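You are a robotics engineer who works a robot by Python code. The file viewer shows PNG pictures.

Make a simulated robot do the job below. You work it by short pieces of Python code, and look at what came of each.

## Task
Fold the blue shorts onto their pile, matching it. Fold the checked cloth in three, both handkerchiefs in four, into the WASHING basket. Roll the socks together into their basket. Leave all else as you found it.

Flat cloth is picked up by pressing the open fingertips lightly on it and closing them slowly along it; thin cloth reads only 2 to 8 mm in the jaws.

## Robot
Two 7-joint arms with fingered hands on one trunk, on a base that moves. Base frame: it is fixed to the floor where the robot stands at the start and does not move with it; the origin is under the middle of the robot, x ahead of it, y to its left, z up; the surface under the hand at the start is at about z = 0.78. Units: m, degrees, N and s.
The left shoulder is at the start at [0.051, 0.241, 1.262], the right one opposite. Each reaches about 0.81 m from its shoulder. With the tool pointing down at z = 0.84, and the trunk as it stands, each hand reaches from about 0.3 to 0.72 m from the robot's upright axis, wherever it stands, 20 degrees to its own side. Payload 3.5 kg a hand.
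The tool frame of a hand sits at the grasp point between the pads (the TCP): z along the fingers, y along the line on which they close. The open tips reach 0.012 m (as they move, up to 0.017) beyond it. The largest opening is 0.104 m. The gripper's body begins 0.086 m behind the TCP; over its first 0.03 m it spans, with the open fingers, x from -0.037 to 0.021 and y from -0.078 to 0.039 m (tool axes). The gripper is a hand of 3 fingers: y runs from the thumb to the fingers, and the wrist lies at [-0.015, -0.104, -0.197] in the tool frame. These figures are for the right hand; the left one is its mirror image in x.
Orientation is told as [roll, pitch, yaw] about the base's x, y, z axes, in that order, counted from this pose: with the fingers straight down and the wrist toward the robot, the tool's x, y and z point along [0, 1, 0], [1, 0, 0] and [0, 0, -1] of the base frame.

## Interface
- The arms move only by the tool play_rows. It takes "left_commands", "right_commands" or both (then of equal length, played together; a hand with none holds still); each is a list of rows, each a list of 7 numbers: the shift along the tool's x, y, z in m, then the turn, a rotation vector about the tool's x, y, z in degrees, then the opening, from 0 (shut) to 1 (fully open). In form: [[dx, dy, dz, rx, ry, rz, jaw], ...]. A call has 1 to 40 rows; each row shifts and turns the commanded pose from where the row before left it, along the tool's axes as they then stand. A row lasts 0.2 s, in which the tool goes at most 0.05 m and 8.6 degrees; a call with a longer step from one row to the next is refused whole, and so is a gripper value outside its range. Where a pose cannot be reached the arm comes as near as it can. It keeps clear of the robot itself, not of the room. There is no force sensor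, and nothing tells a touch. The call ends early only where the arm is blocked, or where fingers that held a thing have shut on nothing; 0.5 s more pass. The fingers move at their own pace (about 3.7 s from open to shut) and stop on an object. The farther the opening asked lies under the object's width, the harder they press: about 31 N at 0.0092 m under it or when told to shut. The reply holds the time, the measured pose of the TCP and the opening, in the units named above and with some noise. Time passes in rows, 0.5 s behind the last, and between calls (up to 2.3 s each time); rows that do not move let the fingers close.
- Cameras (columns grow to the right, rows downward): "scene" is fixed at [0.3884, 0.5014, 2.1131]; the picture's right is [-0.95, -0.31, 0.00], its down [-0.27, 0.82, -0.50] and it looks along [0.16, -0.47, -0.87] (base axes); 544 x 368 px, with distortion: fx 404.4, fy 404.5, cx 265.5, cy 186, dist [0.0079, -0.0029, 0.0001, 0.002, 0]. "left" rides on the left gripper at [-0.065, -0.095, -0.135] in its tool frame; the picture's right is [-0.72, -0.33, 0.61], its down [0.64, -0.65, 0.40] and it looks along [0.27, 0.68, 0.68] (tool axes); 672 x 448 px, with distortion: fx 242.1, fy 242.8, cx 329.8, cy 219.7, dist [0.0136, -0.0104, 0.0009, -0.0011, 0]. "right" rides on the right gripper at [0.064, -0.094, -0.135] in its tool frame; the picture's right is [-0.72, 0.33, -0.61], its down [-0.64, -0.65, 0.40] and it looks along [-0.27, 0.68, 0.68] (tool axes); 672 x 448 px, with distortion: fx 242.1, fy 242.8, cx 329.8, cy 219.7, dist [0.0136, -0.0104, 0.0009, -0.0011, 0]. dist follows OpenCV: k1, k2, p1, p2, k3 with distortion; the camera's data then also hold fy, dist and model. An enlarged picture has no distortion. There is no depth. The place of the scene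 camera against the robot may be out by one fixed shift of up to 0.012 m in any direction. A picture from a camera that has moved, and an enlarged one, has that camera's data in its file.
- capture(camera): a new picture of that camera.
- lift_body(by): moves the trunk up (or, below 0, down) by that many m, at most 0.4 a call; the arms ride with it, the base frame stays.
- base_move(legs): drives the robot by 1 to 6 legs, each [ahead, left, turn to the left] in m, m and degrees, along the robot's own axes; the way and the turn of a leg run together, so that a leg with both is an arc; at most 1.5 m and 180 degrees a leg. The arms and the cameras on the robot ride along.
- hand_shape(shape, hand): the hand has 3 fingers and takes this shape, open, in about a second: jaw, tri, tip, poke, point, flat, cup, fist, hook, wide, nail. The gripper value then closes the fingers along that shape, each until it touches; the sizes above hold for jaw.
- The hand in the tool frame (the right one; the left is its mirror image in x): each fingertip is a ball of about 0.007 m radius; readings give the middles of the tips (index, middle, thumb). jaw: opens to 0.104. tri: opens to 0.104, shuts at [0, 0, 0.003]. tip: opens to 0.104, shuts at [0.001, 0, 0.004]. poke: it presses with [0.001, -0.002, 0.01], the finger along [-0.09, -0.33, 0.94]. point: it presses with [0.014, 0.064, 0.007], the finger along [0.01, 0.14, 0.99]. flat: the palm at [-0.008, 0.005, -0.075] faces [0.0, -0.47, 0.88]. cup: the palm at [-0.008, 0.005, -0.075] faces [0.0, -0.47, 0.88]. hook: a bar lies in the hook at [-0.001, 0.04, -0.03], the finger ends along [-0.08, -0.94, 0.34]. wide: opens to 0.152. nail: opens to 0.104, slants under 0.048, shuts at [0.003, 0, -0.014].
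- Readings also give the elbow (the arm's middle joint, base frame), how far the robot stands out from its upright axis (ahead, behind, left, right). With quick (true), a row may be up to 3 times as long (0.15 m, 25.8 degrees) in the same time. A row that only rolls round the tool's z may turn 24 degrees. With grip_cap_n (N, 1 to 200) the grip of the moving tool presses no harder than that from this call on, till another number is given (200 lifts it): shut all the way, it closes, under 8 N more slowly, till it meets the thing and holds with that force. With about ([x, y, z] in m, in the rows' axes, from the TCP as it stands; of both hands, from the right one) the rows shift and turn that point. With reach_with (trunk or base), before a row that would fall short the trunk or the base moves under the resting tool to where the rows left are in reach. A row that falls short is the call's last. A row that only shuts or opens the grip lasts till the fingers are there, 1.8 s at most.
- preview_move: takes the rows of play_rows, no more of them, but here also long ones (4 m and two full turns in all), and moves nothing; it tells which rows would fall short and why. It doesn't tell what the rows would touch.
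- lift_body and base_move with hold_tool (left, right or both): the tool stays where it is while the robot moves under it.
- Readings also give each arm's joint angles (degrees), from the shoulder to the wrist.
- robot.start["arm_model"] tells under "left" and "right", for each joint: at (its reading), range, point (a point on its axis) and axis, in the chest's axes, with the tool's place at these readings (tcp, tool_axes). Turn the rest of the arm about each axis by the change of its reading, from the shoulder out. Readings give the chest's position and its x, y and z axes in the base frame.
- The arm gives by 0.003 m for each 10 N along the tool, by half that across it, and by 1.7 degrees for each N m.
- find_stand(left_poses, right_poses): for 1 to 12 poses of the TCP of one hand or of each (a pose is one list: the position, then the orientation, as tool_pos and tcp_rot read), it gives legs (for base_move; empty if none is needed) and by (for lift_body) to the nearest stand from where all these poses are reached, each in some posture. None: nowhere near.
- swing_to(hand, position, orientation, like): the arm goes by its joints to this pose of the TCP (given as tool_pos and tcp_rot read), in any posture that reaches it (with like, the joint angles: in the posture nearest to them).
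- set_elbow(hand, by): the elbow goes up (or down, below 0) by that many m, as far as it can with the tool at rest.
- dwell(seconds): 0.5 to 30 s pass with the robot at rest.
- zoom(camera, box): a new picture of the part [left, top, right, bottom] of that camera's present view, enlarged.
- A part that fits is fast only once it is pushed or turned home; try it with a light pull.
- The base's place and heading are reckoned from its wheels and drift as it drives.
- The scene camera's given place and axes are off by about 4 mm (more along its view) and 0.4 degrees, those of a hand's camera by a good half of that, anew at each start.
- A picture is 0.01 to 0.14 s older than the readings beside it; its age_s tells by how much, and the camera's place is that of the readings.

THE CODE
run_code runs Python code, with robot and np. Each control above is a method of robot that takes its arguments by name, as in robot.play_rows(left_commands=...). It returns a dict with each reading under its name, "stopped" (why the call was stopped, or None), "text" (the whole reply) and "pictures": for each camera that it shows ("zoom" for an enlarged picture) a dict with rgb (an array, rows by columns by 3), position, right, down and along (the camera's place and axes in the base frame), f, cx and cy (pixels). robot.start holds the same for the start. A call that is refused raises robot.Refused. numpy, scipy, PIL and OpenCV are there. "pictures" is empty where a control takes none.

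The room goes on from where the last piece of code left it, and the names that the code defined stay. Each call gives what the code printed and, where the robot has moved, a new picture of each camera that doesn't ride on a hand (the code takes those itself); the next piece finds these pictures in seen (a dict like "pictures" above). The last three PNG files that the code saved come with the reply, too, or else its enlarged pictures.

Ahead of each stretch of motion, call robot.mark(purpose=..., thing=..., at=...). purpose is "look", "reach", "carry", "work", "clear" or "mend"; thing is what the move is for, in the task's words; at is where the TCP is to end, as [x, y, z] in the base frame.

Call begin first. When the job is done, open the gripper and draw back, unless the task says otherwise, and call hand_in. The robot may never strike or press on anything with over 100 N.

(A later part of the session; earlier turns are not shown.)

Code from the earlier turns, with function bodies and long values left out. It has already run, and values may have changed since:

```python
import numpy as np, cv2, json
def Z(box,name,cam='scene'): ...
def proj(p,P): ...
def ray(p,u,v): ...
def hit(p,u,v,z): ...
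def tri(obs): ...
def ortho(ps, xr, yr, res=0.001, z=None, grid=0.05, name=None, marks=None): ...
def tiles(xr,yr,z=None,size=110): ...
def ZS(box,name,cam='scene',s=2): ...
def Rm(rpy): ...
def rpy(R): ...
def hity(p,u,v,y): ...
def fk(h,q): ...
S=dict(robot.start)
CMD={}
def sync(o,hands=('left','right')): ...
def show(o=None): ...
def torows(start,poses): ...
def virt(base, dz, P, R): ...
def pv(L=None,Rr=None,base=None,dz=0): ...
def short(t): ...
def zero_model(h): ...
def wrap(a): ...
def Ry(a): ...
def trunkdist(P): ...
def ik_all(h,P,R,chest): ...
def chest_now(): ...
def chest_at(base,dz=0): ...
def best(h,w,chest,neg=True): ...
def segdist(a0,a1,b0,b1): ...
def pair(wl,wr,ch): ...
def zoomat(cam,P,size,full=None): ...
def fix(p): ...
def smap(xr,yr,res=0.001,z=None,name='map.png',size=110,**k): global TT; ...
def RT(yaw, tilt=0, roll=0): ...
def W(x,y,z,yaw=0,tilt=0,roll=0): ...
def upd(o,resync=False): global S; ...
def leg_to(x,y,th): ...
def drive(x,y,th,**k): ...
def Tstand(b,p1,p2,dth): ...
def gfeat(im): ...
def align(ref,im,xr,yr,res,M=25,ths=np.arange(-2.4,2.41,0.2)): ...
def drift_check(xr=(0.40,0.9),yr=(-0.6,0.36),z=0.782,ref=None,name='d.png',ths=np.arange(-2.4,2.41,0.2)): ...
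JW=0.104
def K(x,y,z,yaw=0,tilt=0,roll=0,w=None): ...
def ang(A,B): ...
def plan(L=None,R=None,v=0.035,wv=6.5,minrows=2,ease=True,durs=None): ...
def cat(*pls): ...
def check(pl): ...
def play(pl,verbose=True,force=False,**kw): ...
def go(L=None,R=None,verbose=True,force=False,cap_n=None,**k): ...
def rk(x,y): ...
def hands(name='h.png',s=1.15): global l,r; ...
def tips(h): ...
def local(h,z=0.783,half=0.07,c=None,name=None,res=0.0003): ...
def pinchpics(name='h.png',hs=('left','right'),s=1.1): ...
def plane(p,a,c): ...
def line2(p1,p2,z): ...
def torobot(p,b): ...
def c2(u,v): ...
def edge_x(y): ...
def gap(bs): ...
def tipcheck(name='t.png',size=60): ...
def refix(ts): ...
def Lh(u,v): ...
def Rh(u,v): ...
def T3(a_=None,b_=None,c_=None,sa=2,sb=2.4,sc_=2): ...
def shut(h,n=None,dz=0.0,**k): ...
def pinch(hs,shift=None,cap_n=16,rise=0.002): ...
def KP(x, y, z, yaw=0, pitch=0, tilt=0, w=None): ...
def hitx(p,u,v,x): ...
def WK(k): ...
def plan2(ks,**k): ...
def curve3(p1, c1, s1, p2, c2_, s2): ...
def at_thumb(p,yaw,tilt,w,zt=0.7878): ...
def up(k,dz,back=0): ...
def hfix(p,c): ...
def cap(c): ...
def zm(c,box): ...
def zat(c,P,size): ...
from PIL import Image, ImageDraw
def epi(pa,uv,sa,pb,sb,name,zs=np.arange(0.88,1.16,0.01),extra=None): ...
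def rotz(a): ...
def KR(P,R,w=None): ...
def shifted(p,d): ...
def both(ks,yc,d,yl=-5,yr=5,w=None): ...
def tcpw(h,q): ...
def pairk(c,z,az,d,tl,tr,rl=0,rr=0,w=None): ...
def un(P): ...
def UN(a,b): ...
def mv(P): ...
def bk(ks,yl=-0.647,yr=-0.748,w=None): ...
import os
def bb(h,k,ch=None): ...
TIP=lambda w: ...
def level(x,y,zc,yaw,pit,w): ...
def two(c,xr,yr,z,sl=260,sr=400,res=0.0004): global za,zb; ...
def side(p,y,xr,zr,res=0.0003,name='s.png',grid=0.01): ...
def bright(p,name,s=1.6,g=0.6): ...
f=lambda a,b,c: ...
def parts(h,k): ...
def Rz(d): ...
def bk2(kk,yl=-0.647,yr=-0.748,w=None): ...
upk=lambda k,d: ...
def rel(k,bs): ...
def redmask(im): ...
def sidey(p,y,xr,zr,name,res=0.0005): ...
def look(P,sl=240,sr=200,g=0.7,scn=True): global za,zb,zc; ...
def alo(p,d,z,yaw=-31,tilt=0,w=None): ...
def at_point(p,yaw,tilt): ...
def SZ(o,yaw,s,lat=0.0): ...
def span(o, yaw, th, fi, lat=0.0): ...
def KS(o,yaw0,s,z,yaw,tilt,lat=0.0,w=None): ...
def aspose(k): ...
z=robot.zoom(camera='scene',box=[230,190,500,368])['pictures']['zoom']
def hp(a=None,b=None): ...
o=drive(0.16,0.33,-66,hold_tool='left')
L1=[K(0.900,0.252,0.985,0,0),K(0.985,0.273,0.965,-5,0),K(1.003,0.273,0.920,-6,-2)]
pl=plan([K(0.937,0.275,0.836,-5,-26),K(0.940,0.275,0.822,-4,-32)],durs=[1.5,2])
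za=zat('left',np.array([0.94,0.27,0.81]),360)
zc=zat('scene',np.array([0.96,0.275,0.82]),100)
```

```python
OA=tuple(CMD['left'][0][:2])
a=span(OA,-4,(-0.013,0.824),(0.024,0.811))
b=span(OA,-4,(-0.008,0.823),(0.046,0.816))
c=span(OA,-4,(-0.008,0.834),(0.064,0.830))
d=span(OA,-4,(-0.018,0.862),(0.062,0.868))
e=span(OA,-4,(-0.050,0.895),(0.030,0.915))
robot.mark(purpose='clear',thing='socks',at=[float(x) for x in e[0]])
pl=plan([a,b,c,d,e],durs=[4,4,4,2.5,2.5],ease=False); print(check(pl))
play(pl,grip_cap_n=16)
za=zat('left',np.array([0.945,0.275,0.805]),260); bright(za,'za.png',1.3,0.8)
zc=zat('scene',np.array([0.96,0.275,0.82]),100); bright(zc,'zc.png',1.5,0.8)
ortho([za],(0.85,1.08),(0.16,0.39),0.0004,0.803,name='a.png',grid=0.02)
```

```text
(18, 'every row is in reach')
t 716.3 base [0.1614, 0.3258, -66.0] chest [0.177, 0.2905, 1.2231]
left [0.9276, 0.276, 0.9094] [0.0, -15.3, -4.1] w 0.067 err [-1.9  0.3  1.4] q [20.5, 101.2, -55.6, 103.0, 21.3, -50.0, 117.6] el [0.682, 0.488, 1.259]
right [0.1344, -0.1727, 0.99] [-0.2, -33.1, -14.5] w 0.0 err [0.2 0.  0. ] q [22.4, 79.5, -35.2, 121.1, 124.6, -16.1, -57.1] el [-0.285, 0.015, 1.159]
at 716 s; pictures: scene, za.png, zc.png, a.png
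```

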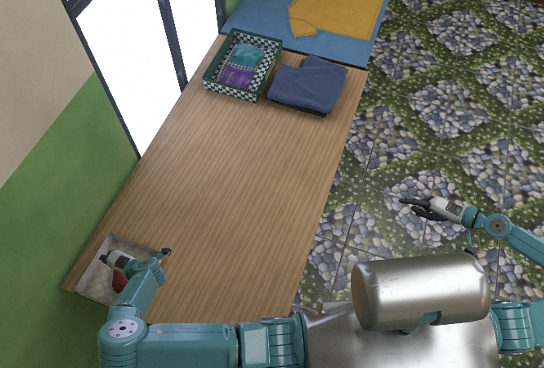

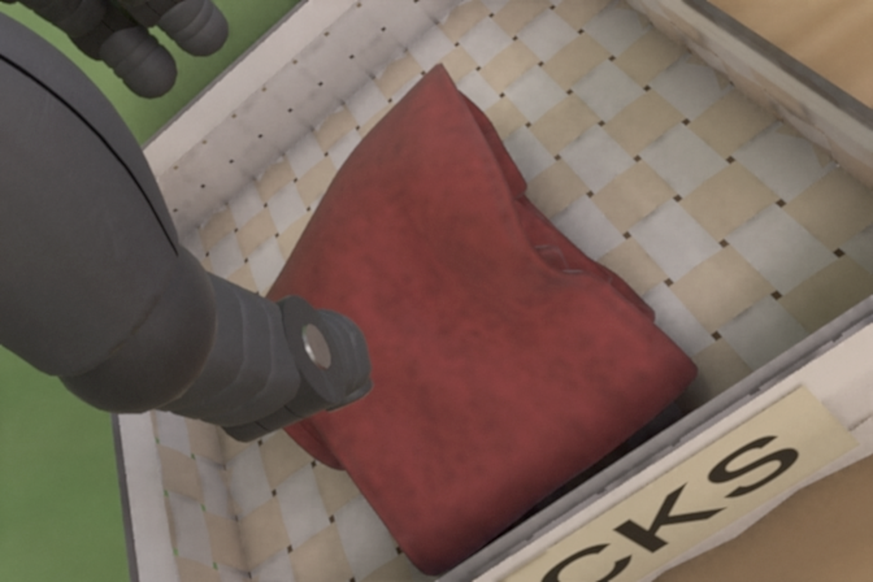

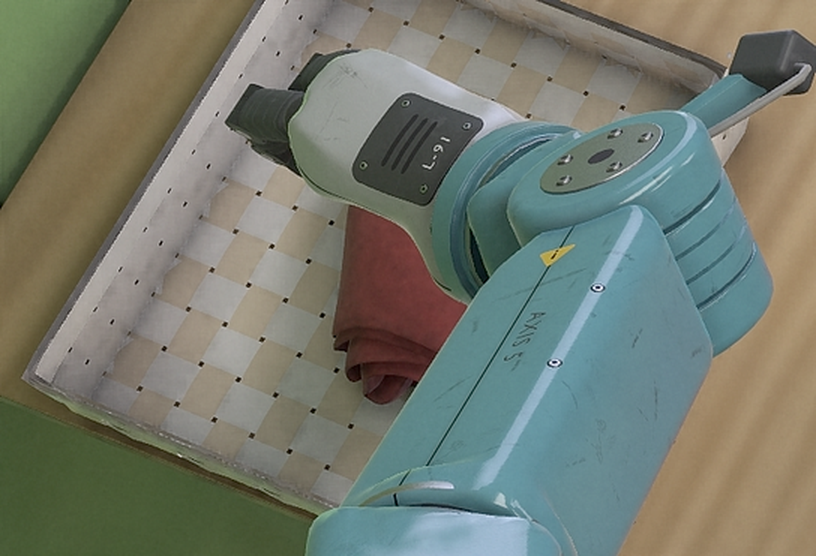

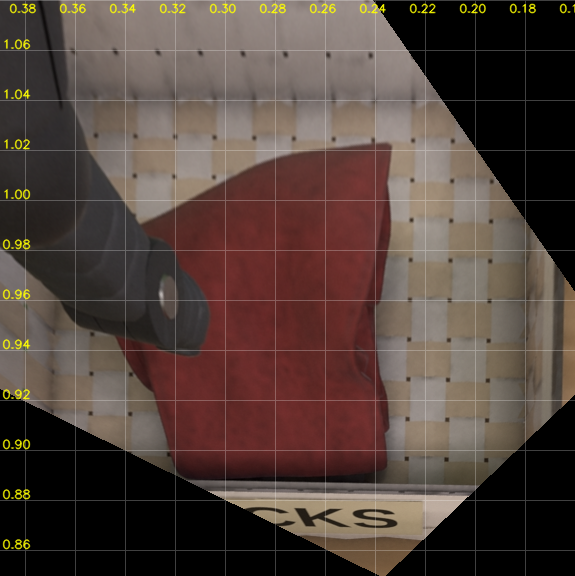

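```python
robot.mark(purpose='clear',thing='socks',at=[0.84,0.19,0.985])
pl=plan([K(0.895,0.250,0.955,-8,15,0,0.08),K(0.840,0.190,0.985,-15,12,0,0.09)],durs=[2.5,2.5]); print(check(pl))
play(pl)
za=zat('left',np.array([0.945,0.275,0.805]),170); bright(za,'za.png',1.3,0.8)
zc=zat('scene',np.array([0.95,0.28,0.81]),62); bright(zc,'zc.png',1.5,0.8)
ortho([zc],(0.85,1.08),(0.16,0.39),0.0004,0.805,name='a.png',grid=0.02)
```

```text
(7, 'every row is in reach')
t 718.2 base [0.1615, 0.3258, -66.0] chest [0.1771, 0.2906, 1.2231]
left [0.8369, 0.1909, 0.9856] [0.3, -12.2, -15.1] w 0.089 err [-3.1  0.9  0.6] q [23.1, 105.1, -40.8, 122.4, 34.1, -62.2, 103.3] el [0.676, 0.489, 1.285]
right [0.1344, -0.1727, 0.9901] [-0.2, -33.1, -14.5] w 0.0 err [0.2 0.  0.1] q [22.5, 79.5, -35.2, 121.1, 124.6, -16.1, -57.1] el [-0.285, 0.015, 1.159]
at 718 s; pictures: scene, za.png, zc.png, a.png
```

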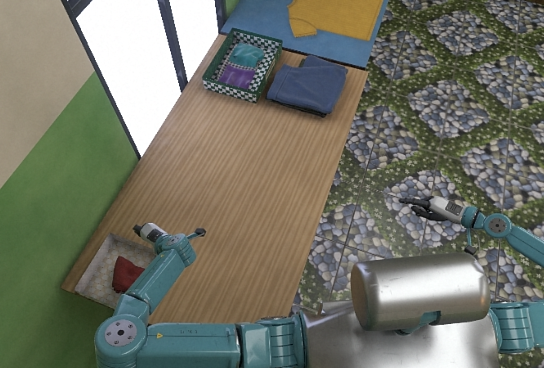

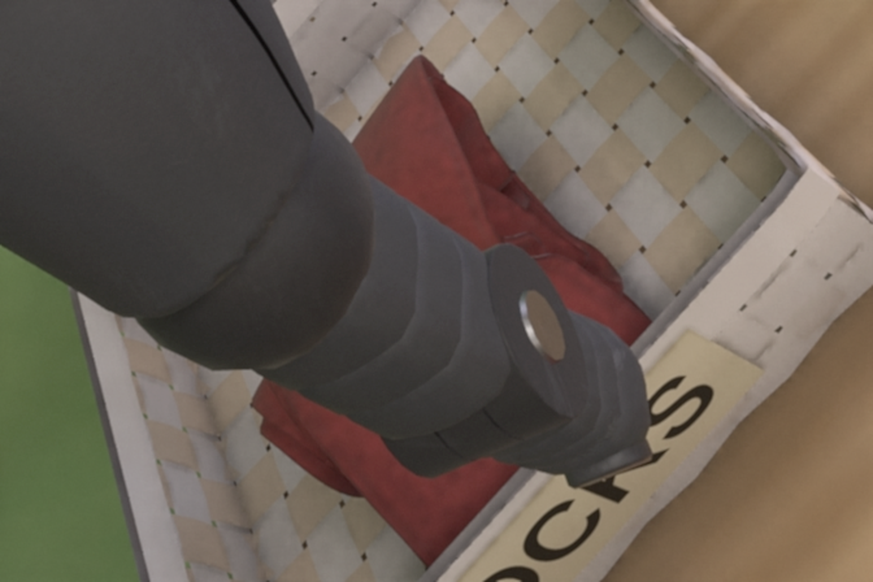

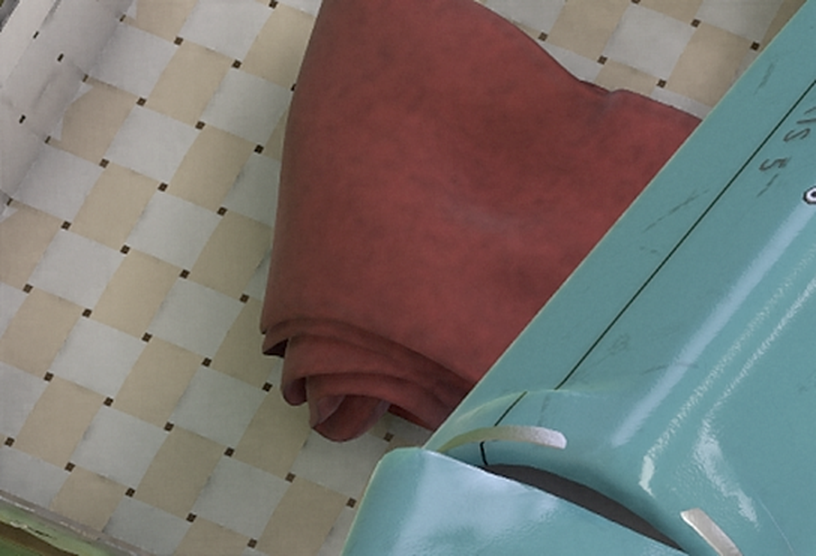

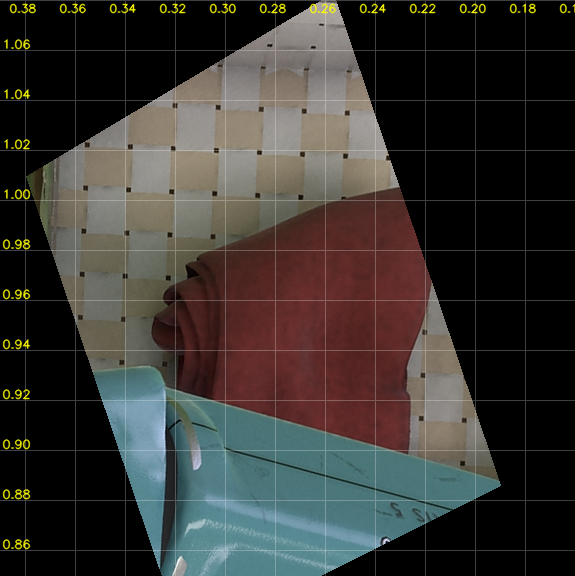

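```python
OB=(0.890,0.275)
k=span(OB,5,(0.018,0.8055),(0.091,0.818)); print(k[0],k[2]*JW)
ap=upk(span(OB,4,(0.017,0.8055),(0.093,0.820)),0.045)
pl=plan([K(0.905,0.250,0.925,-4,11,0,0.072),ap],durs=[3,3]); print(check(pl))
print(check(plan([K(0.905,0.250,0.925,-4,11,0,0.072),ap,k,K(0.958,0.281,0.822,5,6,0,0.02),K(0.950,0.280,0.848,5,-15),K(0.940,0.279,0.826,4,-30)])))
robot.mark(purpose='mend',thing='socks',at=[float(x) for x in k[0]])
play(pl)
za=zat('left',np.array([0.945,0.275,0.805]),360); bright(za,'za.png',1.3,0.8)
ortho([za],(0.85,1.08),(0.16,0.39),0.0004,0.808,name='a.png',grid=0.02)
zc=zat('scene',np.array([0.96,0.275,0.82]),100); bright(zc,'zc.png',1.5,0.8)
```

```text
[0.944  0.2797 0.8147] 0.05956247362868729
(8, 'every row is in reach')
(21, 'every row is in reach')
t 720.2 base [0.1615, 0.3258, -66.0] chest [0.177, 0.2906, 1.2231]
left [0.9422, 0.2794, 0.8611] [0.1, -11.9, 3.7] w 0.0641 err [-2.3  0.6  0.4] q [19.3, 90.6, -51.2, 91.8, 26.5, -53.3, 112.1] el [0.689, 0.475, 1.206]
right [0.1343, -0.1726, 0.9901] [-0.2, -33.1, -14.5] w 0.0 err [0.1 0.1 0.1] q [22.5, 79.5, -35.2, 121.1, 124.6, -16.1, -57.1] el [-0.285, 0.015, 1.159]
at 720 s; pictures: scene, za.png, a.png, zc.png
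```

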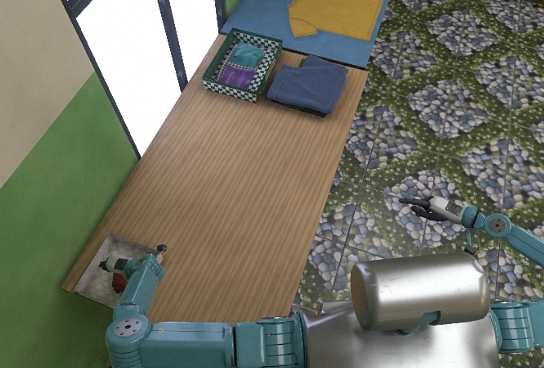

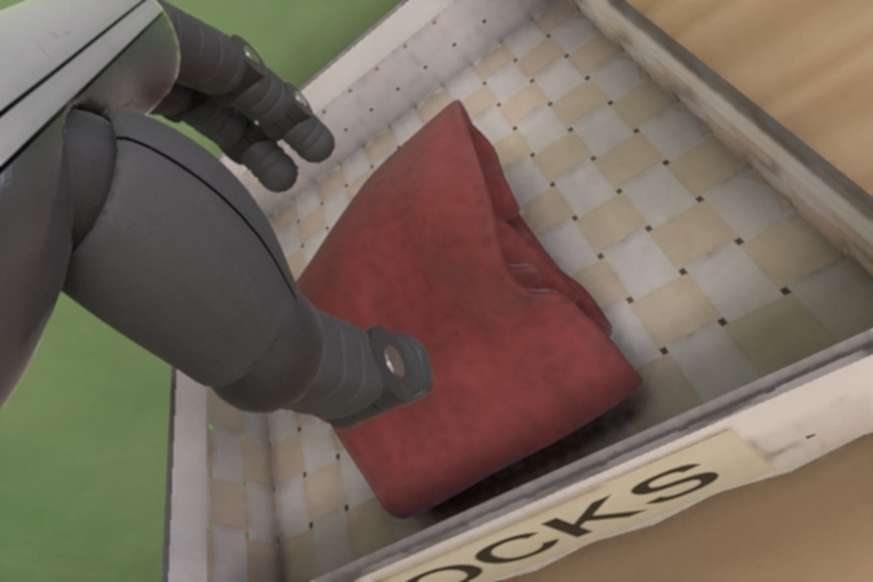

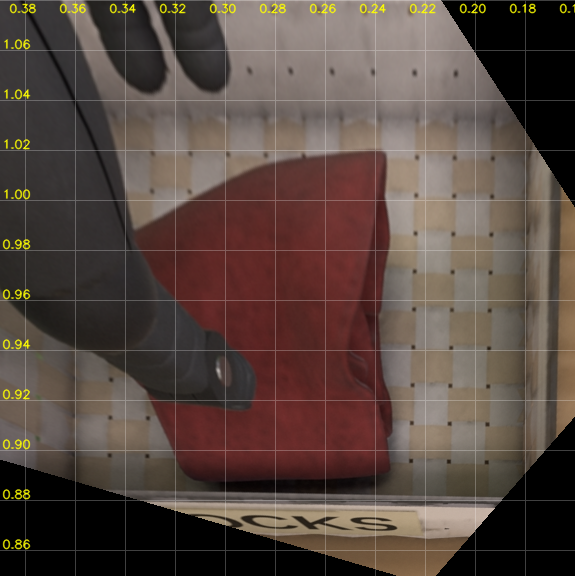

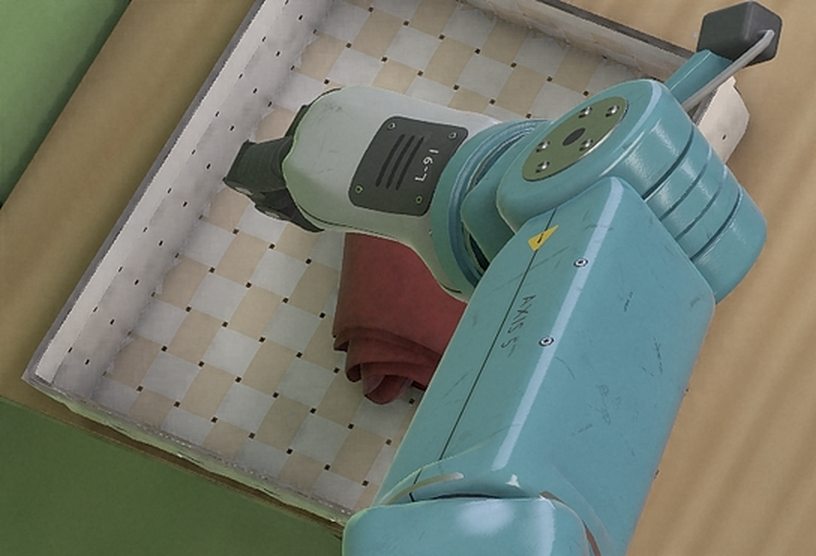

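```python
k=span(OB,5,(0.022,0.8055),(0.096,0.818))
a=span(OB,5,(0.040,0.8045),(0.096,0.811))
b=span(OB,5,(0.056,0.809),(0.095,0.809))
c=span(OB,5,(0.068,0.813),(0.093,0.815)); c0=(c[0]+[0,0,0.003],c[1],0.0)
robot.mark(purpose='mend',thing='socks',at=[float(x) for x in c0[0]])
go([k],durs=[3.5],cap_n=16)
za=zat('left',np.array([0.945,0.275,0.805]),380); bright(za,'za0.png',1.3,0.8)
print(tips('left'))
go([a,b,c,c0,c0],durs=[4.5,4.5,3.5,2.5,1],ease=False,cap_n=16)
print(S['left_fingertips'])
za=zat('left',np.array([0.955,0.275,0.81]),360); bright(za,'za.png',1.3,0.8)
zc=zat('scene',np.array([0.96,0.275,0.82]),100); bright(zc,'zc.png',1.5,0.8)
```

```text
t 721.6 base [0.1615, 0.3258, -66.0] chest [0.177, 0.2906, 1.2231]
left [0.9471, 0.2804, 0.8159] [-0.1, -10.9, 4.8] w 0.0618 err [-1.4  0.3  1.2] q [19.0, 83.0, -51.3, 83.4, 23.4, -50.9, 111.5] el [0.687, 0.465, 1.167]
right [0.1343, -0.1726, 0.9901] [-0.2, -33.1, -14.5] w 0.0 err [0.1 0.1 0.1] q [22.4, 79.5, -35.2, 121.1, 124.6, -16.1, -57.1] el [-0.285, 0.015, 1.159]
[[0.9853 0.2777 0.8194]
 [0.984  0.2945 0.8189]
 [0.9102 0.2769 0.8051]]
t 725.2 base [0.1615, 0.3258, -66.0] chest [0.177, 0.2906, 1.2231]
left [0.9683, 0.2821, 0.8208] [0.1, -7.0, 4.7] w 0.0188 err [-1.8  0.1  0.8] q [22.1, 81.7, -49.7, 75.6, 33.5, -46.4, 98.5] el [0.688, 0.46, 1.163]
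right [0.1343, -0.1726, 0.9901] [-0.2, -33.1, -14.5] w 0.0 err [0.1 0.1 0.1] q [22.4, 79.5, -35.2, 121.1, 124.6, -16.1, -57.1] el [-0.285, 0.015, 1.159]
[[-0.0049, 0.0168, 0.0026], [0.0113, 0.0152, 0.0032], [-0.0015, -0.0127, 0.0019]]
at 726 s; pictures: scene, za0.png, za.png, zc.png
```

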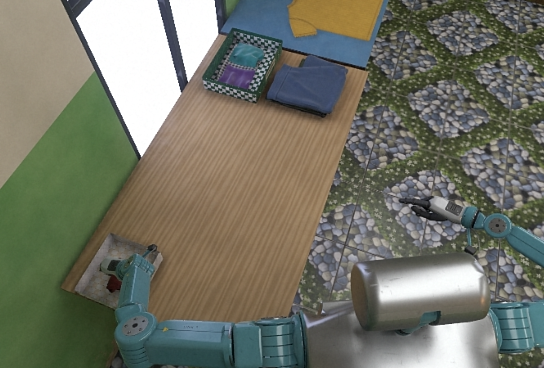

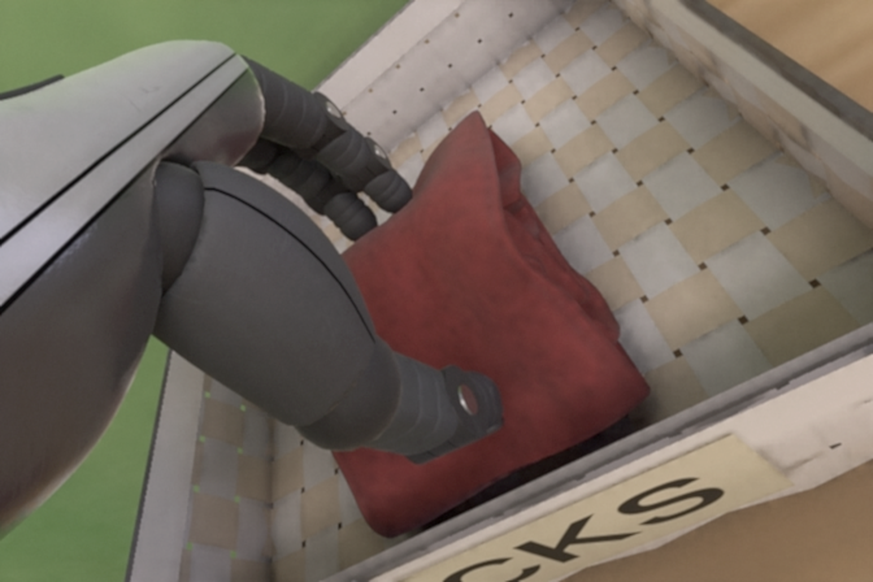

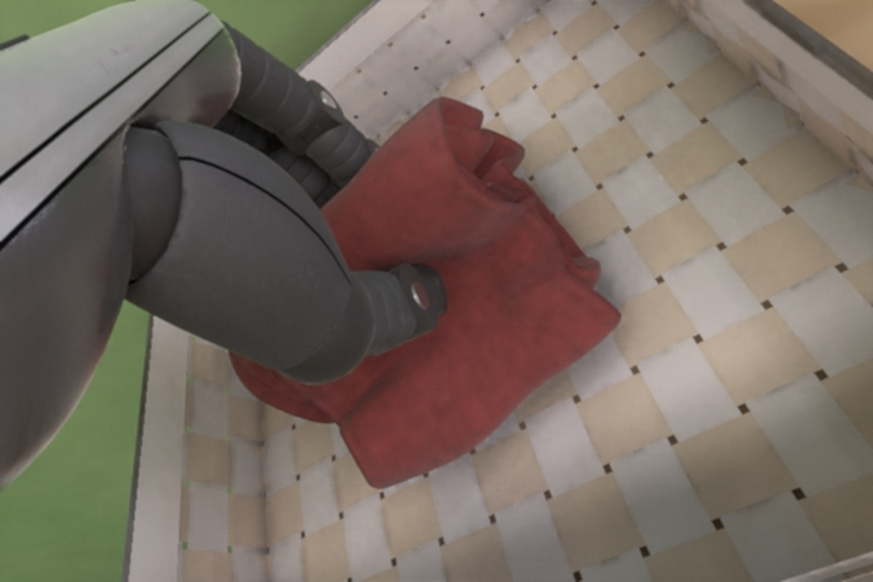

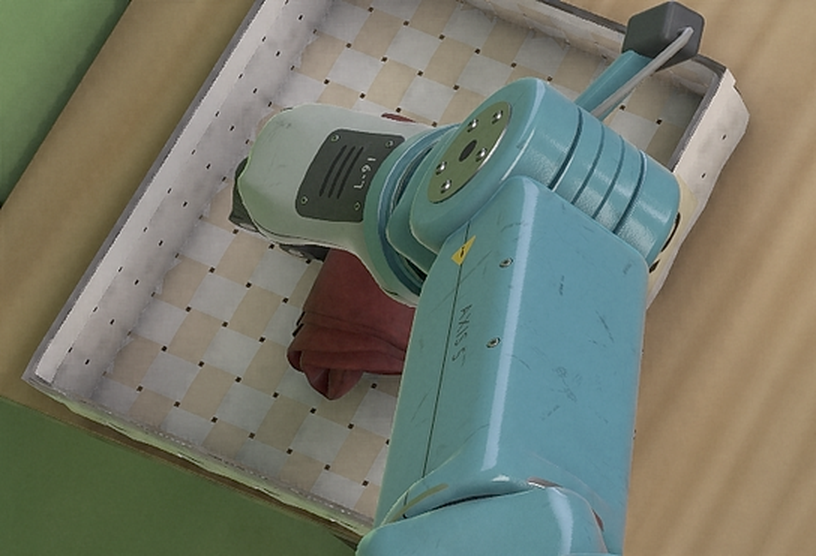

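```python
ortho([za],(0.85,1.08),(0.16,0.39),0.0004,0.793,name='a0.png',grid=0.02)
robot.mark(purpose='mend',thing='socks',at=[0.946,0.280,0.842])
pl=plan([K(0.962,0.281,0.843,5,-4),K(0.946,0.280,0.845,4,-22)],durs=[2,3]); print(check(pl))
play(pl,grip_cap_n=16)
za=zat('left',np.array([0.955,0.275,0.81]),360); bright(za,'za.png',1.3,0.8)
ortho([za],(0.85,1.08),(0.16,0.39),0.0004,0.790,name='a.png',grid=0.02)
Image.fromarray(np.hstack([np.array(Image.open(n)) for n in('a0.png','a.png')])).save('ab.png'); os.remove('a0.png'); os.remove('a.png')
zc=zat('scene',np.array([0.96,0.275,0.82]),100); bright(zc,'zc.png',1.5,0.8)
```

```text
(7, 'every row is in reach')
t 727.9 base [0.1615, 0.3258, -66.0] chest [0.1771, 0.2905, 1.2231]
left [0.9438, 0.2796, 0.8457] [0.0, 21.6, 3.8] w 0.0186 err [-2.2 -0.4  0.7] q [34.5, 76.8, -42.2, 54.6, 76.4, -61.2, 46.9] el [0.6931, 0.435, 1.153]
right [0.1344, -0.1727, 0.9901] [-0.2, -33.1, -14.5] w 0.0 err [0.2 0.  0.1] q [22.5, 79.5, -35.2, 121.1, 124.6, -16.1, -57.1] el [-0.285, 0.015, 1.159]
at 728 s; pictures: scene, za.png, ab.png, zc.png
```

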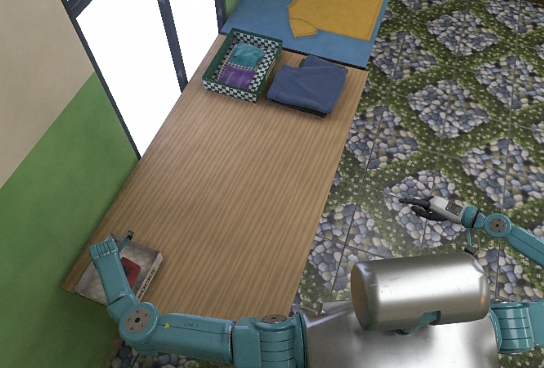

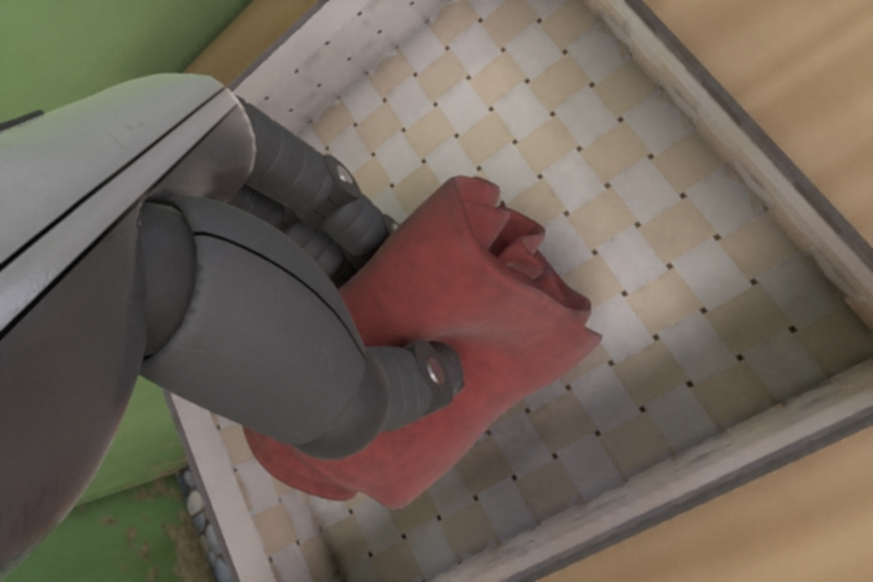

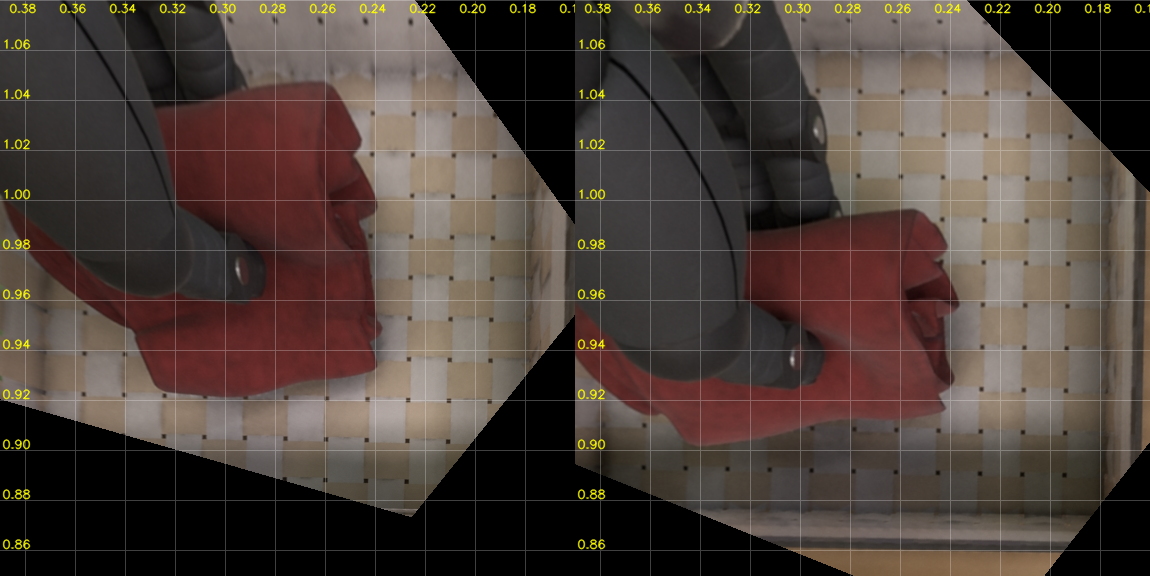

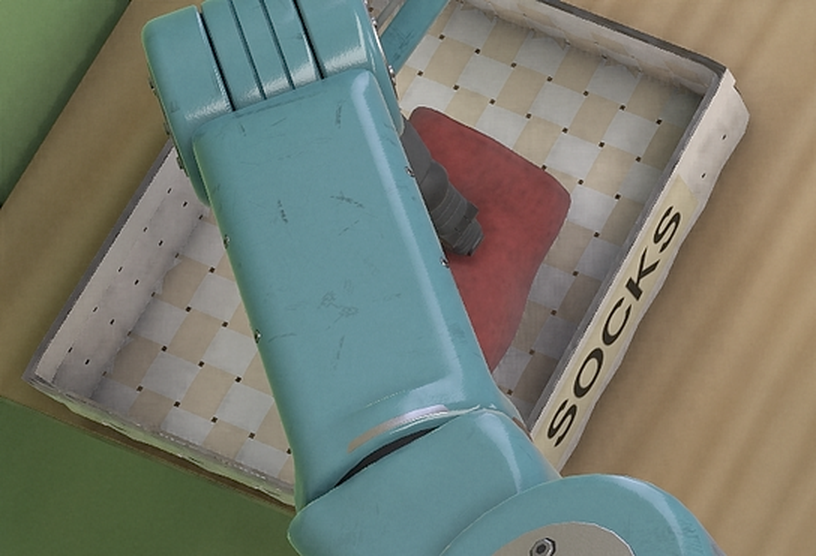

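```python
robot.mark(purpose='mend',thing='socks',at=[0.936,0.279,0.826])
pl=plan([K(0.936,0.279,0.826,4,-32)],durs=[3]); print(check(pl))
play(pl,grip_cap_n=16); print(tips('left'))
za=zat('left',np.array([0.945,0.275,0.81]),360); bright(za,'za.png',1.3,0.8)
ortho([za],(0.85,1.08),(0.16,0.39),0.0004,0.790,name='a.png',grid=0.02)
zc=zat('scene',np.array([0.96,0.275,0.82]),100); bright(zc,'zc.png',1.5,0.8)
```

```text
(5, 'every row is in reach')
t 729.2 base [0.1615, 0.3258, -66.0] chest [0.1771, 0.2903, 1.2231]
left [0.9348, 0.2787, 0.8271] [0.1, 31.7, 4.0] w 0.0186 err [-1.2 -0.3  1.1] q [47.9, 64.9, -41.5, 29.9, 75.5, -70.7, 28.7] el [0.692, 0.378, 1.126]
right [0.1344, -0.1728, 0.99] [-0.2, -33.1, -14.5] w 0.0 err [ 0.2 -0.1  0. ] q [22.5, 79.6, -35.2, 121.1, 124.6, -16.1, -57.1] el [-0.285, 0.015, 1.159]
[[0.9467 0.2737 0.8167]
 [0.945  0.2898 0.8163]
 [0.9228 0.2771 0.8311]]
at 729 s; pictures: scene, za.png, a.png, zc.png
```

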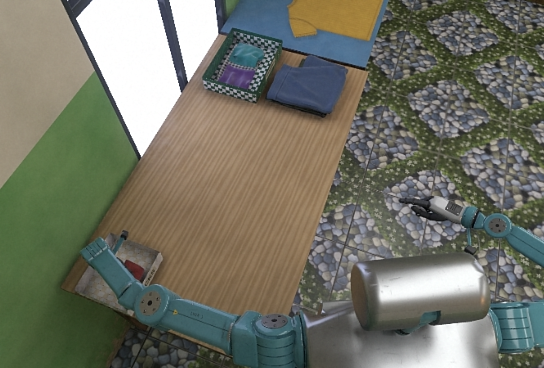

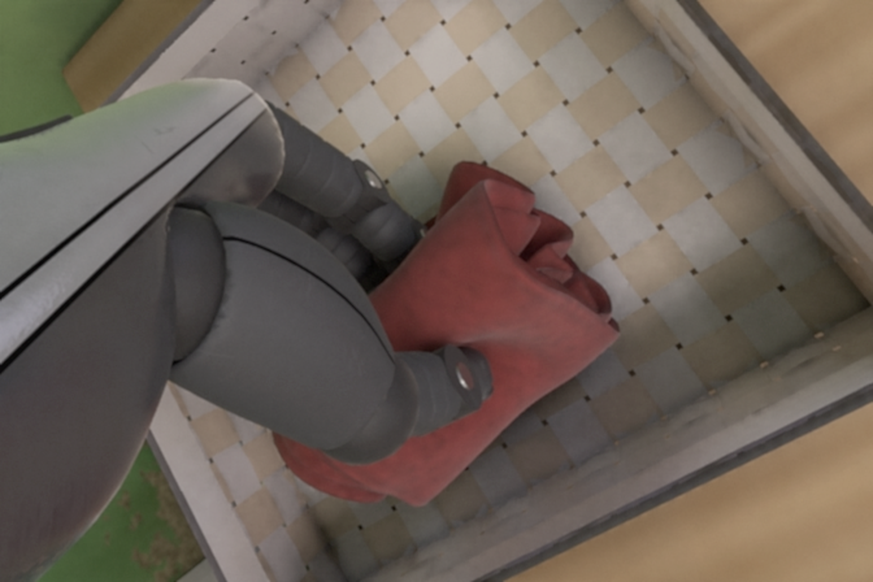

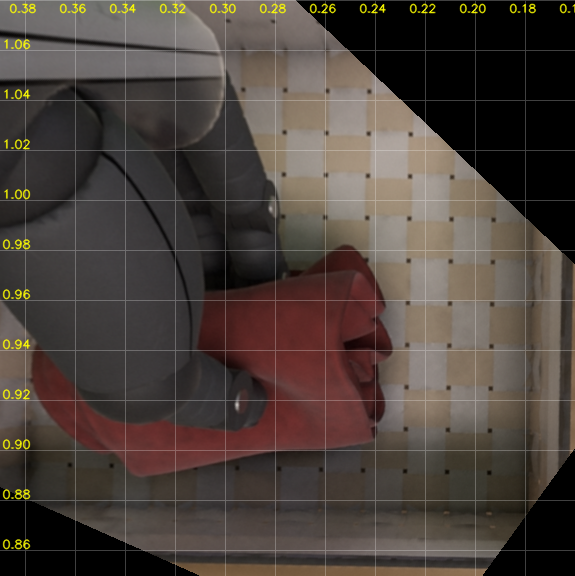

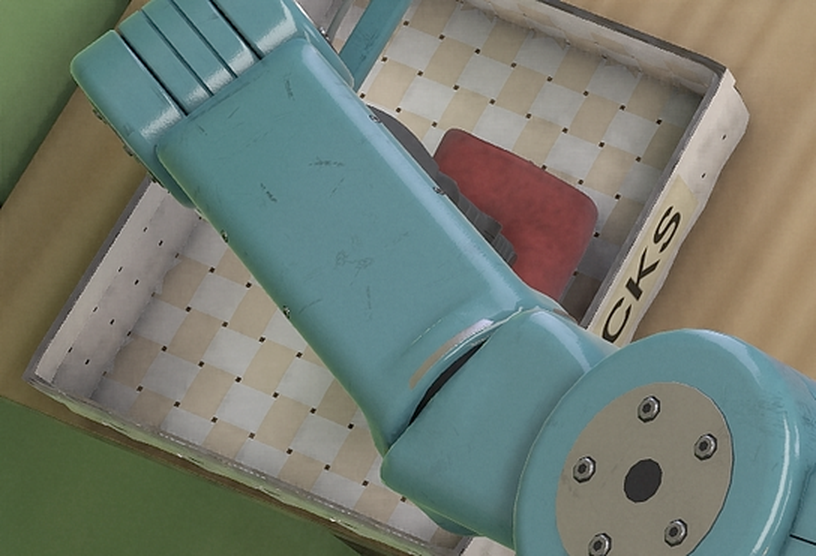

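```python
OC=tuple(CMD['left'][0][:2])
a=span(OC,4,(-0.012,0.828),(0.027,0.815))
b=span(OC,4,(-0.004,0.828),(0.052,0.821))
c=span(OC,4,(-0.003,0.842),(0.070,0.837))
d=span(OC,2,(-0.014,0.872),(0.068,0.878))
e=K(0.915,0.262,0.925,-5,14,0,0.078)
robot.mark(purpose='clear',thing='socks',at=[float(x) for x in e[0]])
pl=plan([a,b,c,d,e],durs=[4,4,4,2.5,2.5],ease=False); print(check(pl))
play(pl,grip_cap_n=16)
za=zat('left',np.array([0.94,0.275,0.805]),230); bright(za,'za.png',1.3,0.8)
zc=zat('scene',np.array([0.95,0.275,0.81]),80); bright(zc,'zc.png',1.5,0.8)
ortho([za],(0.85,1.08),(0.16,0.39),0.0004,0.808,name='a.png',grid=0.02)
```

```text
(18, 'every row is in reach')
t 733.6 base [0.1615, 0.3258, -66.0] chest [0.177, 0.2906, 1.2231]
left [0.9124, 0.2624, 0.9257] [-0.1, -14.3, -5.1] w 0.0792 err [-2.6  0.4  0.7] q [19.5, 103.4, -52.2, 107.2, 24.6, -51.8, 115.6] el [0.68, 0.488, 1.271]
right [0.1344, -0.1726, 0.9901] [-0.2, -33.1, -14.5] w 0.0 err [0.2 0.1 0.1] q [22.4, 79.5, -35.2, 121.1, 124.6, -16.1, -57.1] el [-0.285, 0.015, 1.159]
at 734 s; pictures: scene, za.png, zc.png, a.png
```

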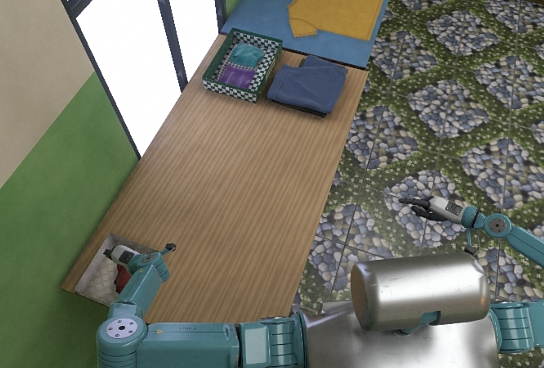

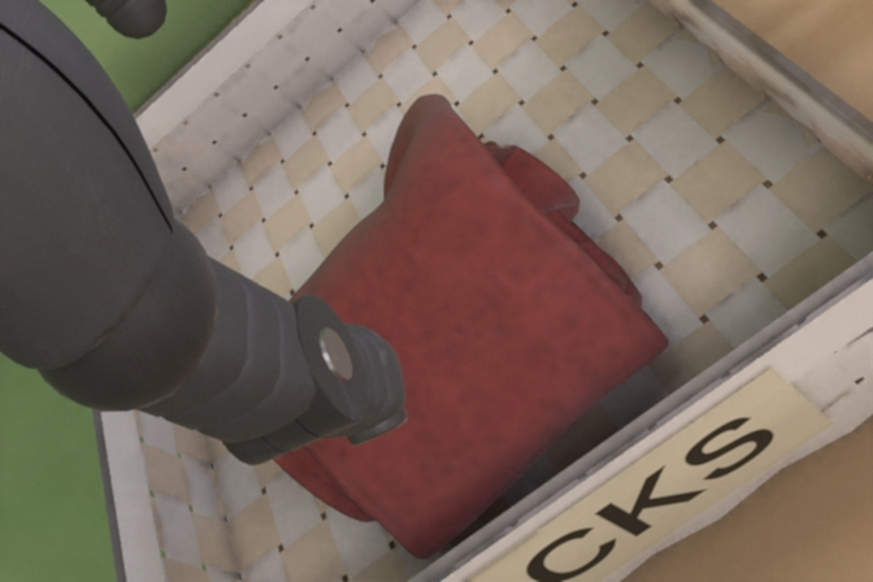

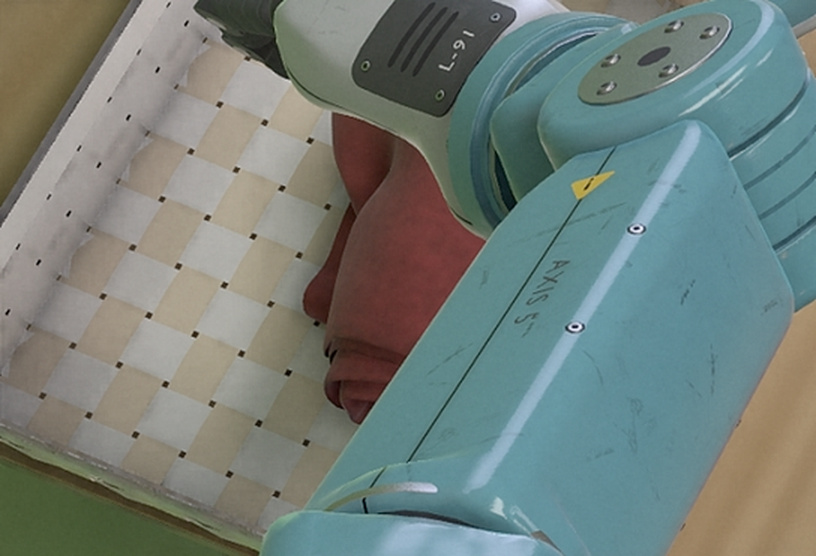

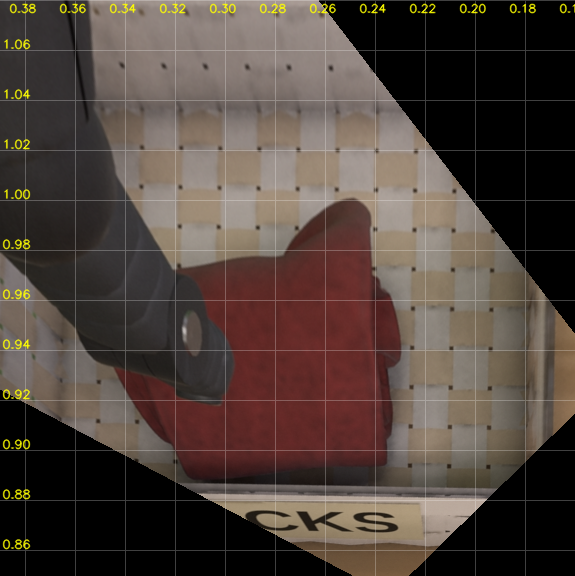

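```python
robot.mark(purpose='clear',thing='socks',at=[0.62,0.08,1.02])
pl=plan([K(0.830,0.190,0.985,-20,16,0,0.095),K(0.620,0.080,1.020,-48,24,0,0.104)],v=0.045); print(check(pl))
play(pl)
o=robot.hand_shape(shape='jaw',hand='right'); upd(o); CMD['right'][2]=1.0; show()
zc=zat('scene',np.array([0.95,0.275,0.81]),90); bright(zc,'zc.png',1.5,0.8)
z=robot.zoom(camera='scene',box=[190,15,370,135])['pictures']['zoom']; bright(z,'z2.png',1.6,0.8)
smap((0.84,1.10),(0.14,0.40),res=0.0004,z=0.808,name='map.png',grid=0.02)
```

```text
(10, 'left hand would fall short: row 8, 9, 10 (row 8: joint 4 at its end (1 is at the shoulder); short by 0.043 m and 5.0 degrees; the last pose is in reach with the trunk moved by 0.1 m; with reach_with the robot looks for a place from which the rows are in reach)')
Traceback (most recent call last):
  File "code354", line 3, in <module>
    play(pl)
    ~~~~^^^^
  File "code16", line 43, in play
    if 'every row is in reach' not in t and not force: raise RuntimeError('preview: '+t)
                                                       ^^^^^^^^^^^^^^^^^^^^^^^^^^^^^^^^^
RuntimeError: preview: left hand would fall short: row 8, 9, 10 (row 8: joint 4 at its end (1 is at the shoulder); short by 0.043 m and 5.0 degrees; the last pose is in reach with the trunk moved by 0.1 m; with reach_with the robot looks for a place from which the rows are in reach)
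at 734 s; pictures: scene
```

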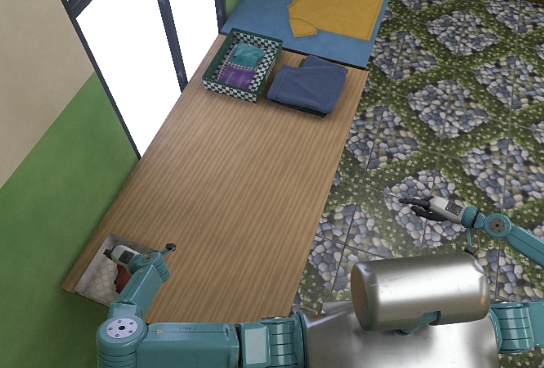

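```python
robot.mark(purpose='clear',thing='socks',at=[0.66,-0.02,0.99])
pl=plan([K(0.840,0.175,0.975,-20,14,0,0.095),K(0.660,-0.020,0.990,-50,18,0,0.104)],v=0.045); print(check(pl))
play(pl)
o=robot.hand_shape(shape='jaw',hand='right'); upd(o); CMD['right'][2]=1.0; show()
zc=zat('scene',np.array([0.95,0.275,0.81]),90); bright(zc,'zc.png',1.5,0.8)
z=robot.zoom(camera='scene',box=[190,15,370,135])['pictures']['zoom']; bright(z,'z2.png',1.6,0.8)
smap((0.84,1.10),(0.14,0.40),res=0.0004,z=0.808,name='map.png',grid=0.02)
```

```text
(11, 'every row is in reach')
t 736.2 base [0.1615, 0.3258, -66.0] chest [0.177, 0.2907, 1.2234]
left [0.6563, -0.0193, 0.99] [0.2, -18.2, -50.1] w 0.1009 err [-3.7  0.7  0. ] q [40.3, 57.1, -39.7, 126.6, 16.3, -82.5, 65.8] el [0.675, 0.363, 1.084]
right [0.1343, -0.1726, 0.9901] [-0.2, -33.1, -14.5] w 0.0 err [0.1 0.1 0.1] q [22.4, 79.5, -35.2, 121.1, 124.6, -16.1, -57.1] el [-0.285, 0.015, 1.159]
t 737.1 base [0.1615, 0.3258, -66.0] chest [0.177, 0.2907, 1.2234]
left [0.6564, -0.0191, 0.9898] [0.1, -18.2, -50.1] w 0.1009 err [-3.6  0.9 -0.2] q [40.2, 57.2, -39.6, 126.6, 16.4, -82.3, 65.9] el [0.675, 0.364, 1.085]
right [0.1344, -0.1726, 0.9901] [-0.1, -33.1, -14.5] w 0.094 err [0.2 0.1 0.1] q [22.4, 79.5, -35.2, 121.1, 124.6, -16.2, -57.2] el [-0.285, 0.015, 1.159]
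at 737 s; pictures: scene, zc.png, z2.png, map.png
```

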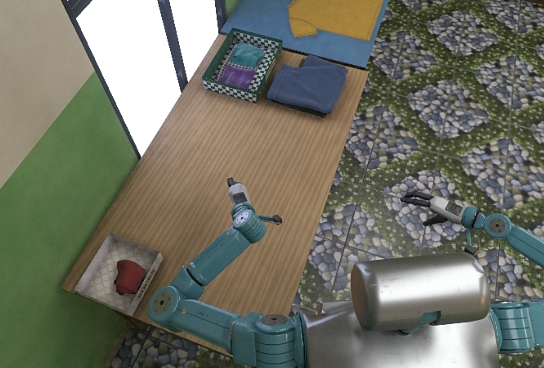

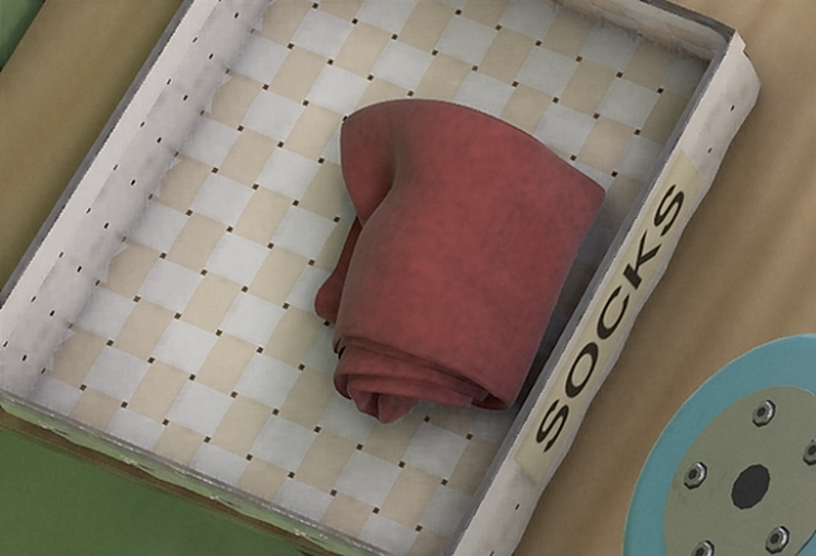

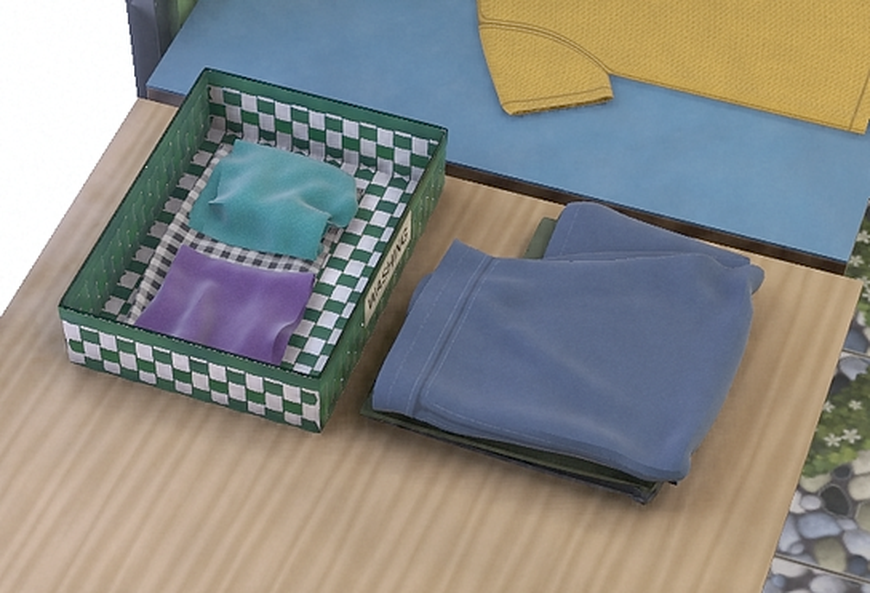

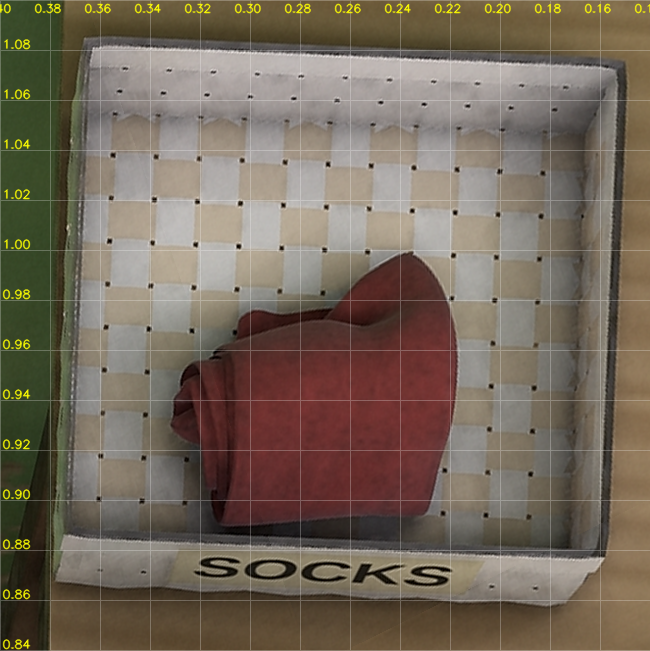

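```python
a=robot.start['pictures']['scene']['rgb']; b=robot.capture(camera='scene')['pictures']['scene']['rgb']
Image.fromarray(np.hstack([a,b]).astype(np.uint8)).resize((1632,552),Image.LANCZOS).save('cmp.png')
zc=zat('scene',np.array([0.95,0.275,0.81]),90); bright(zc,'zc.png',1.2,0.8)
```

```text
at 737 s; pictures: cmp.png, zc.png
```

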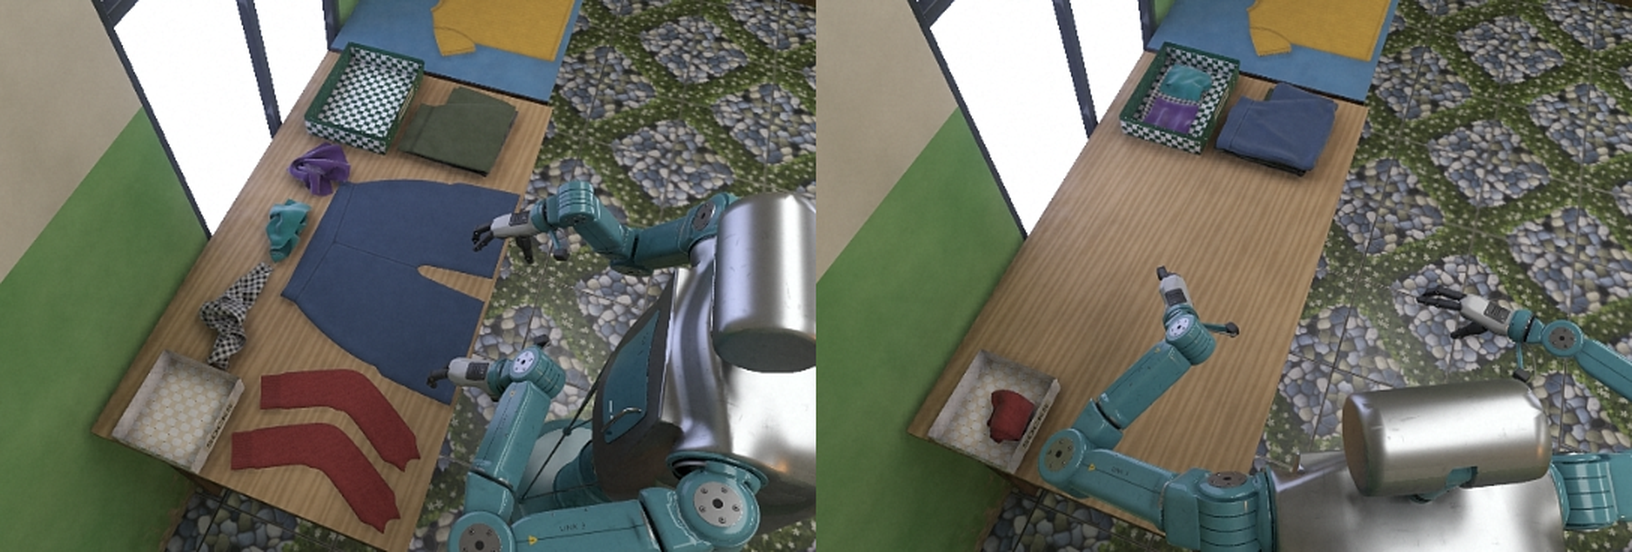

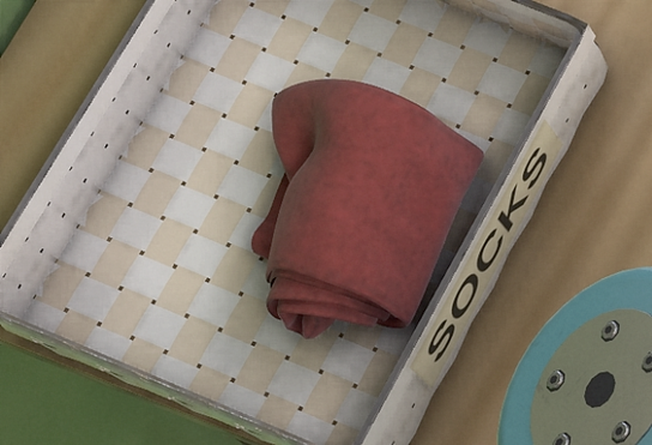

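Request:
hand_in()

```text
Handed in.
```

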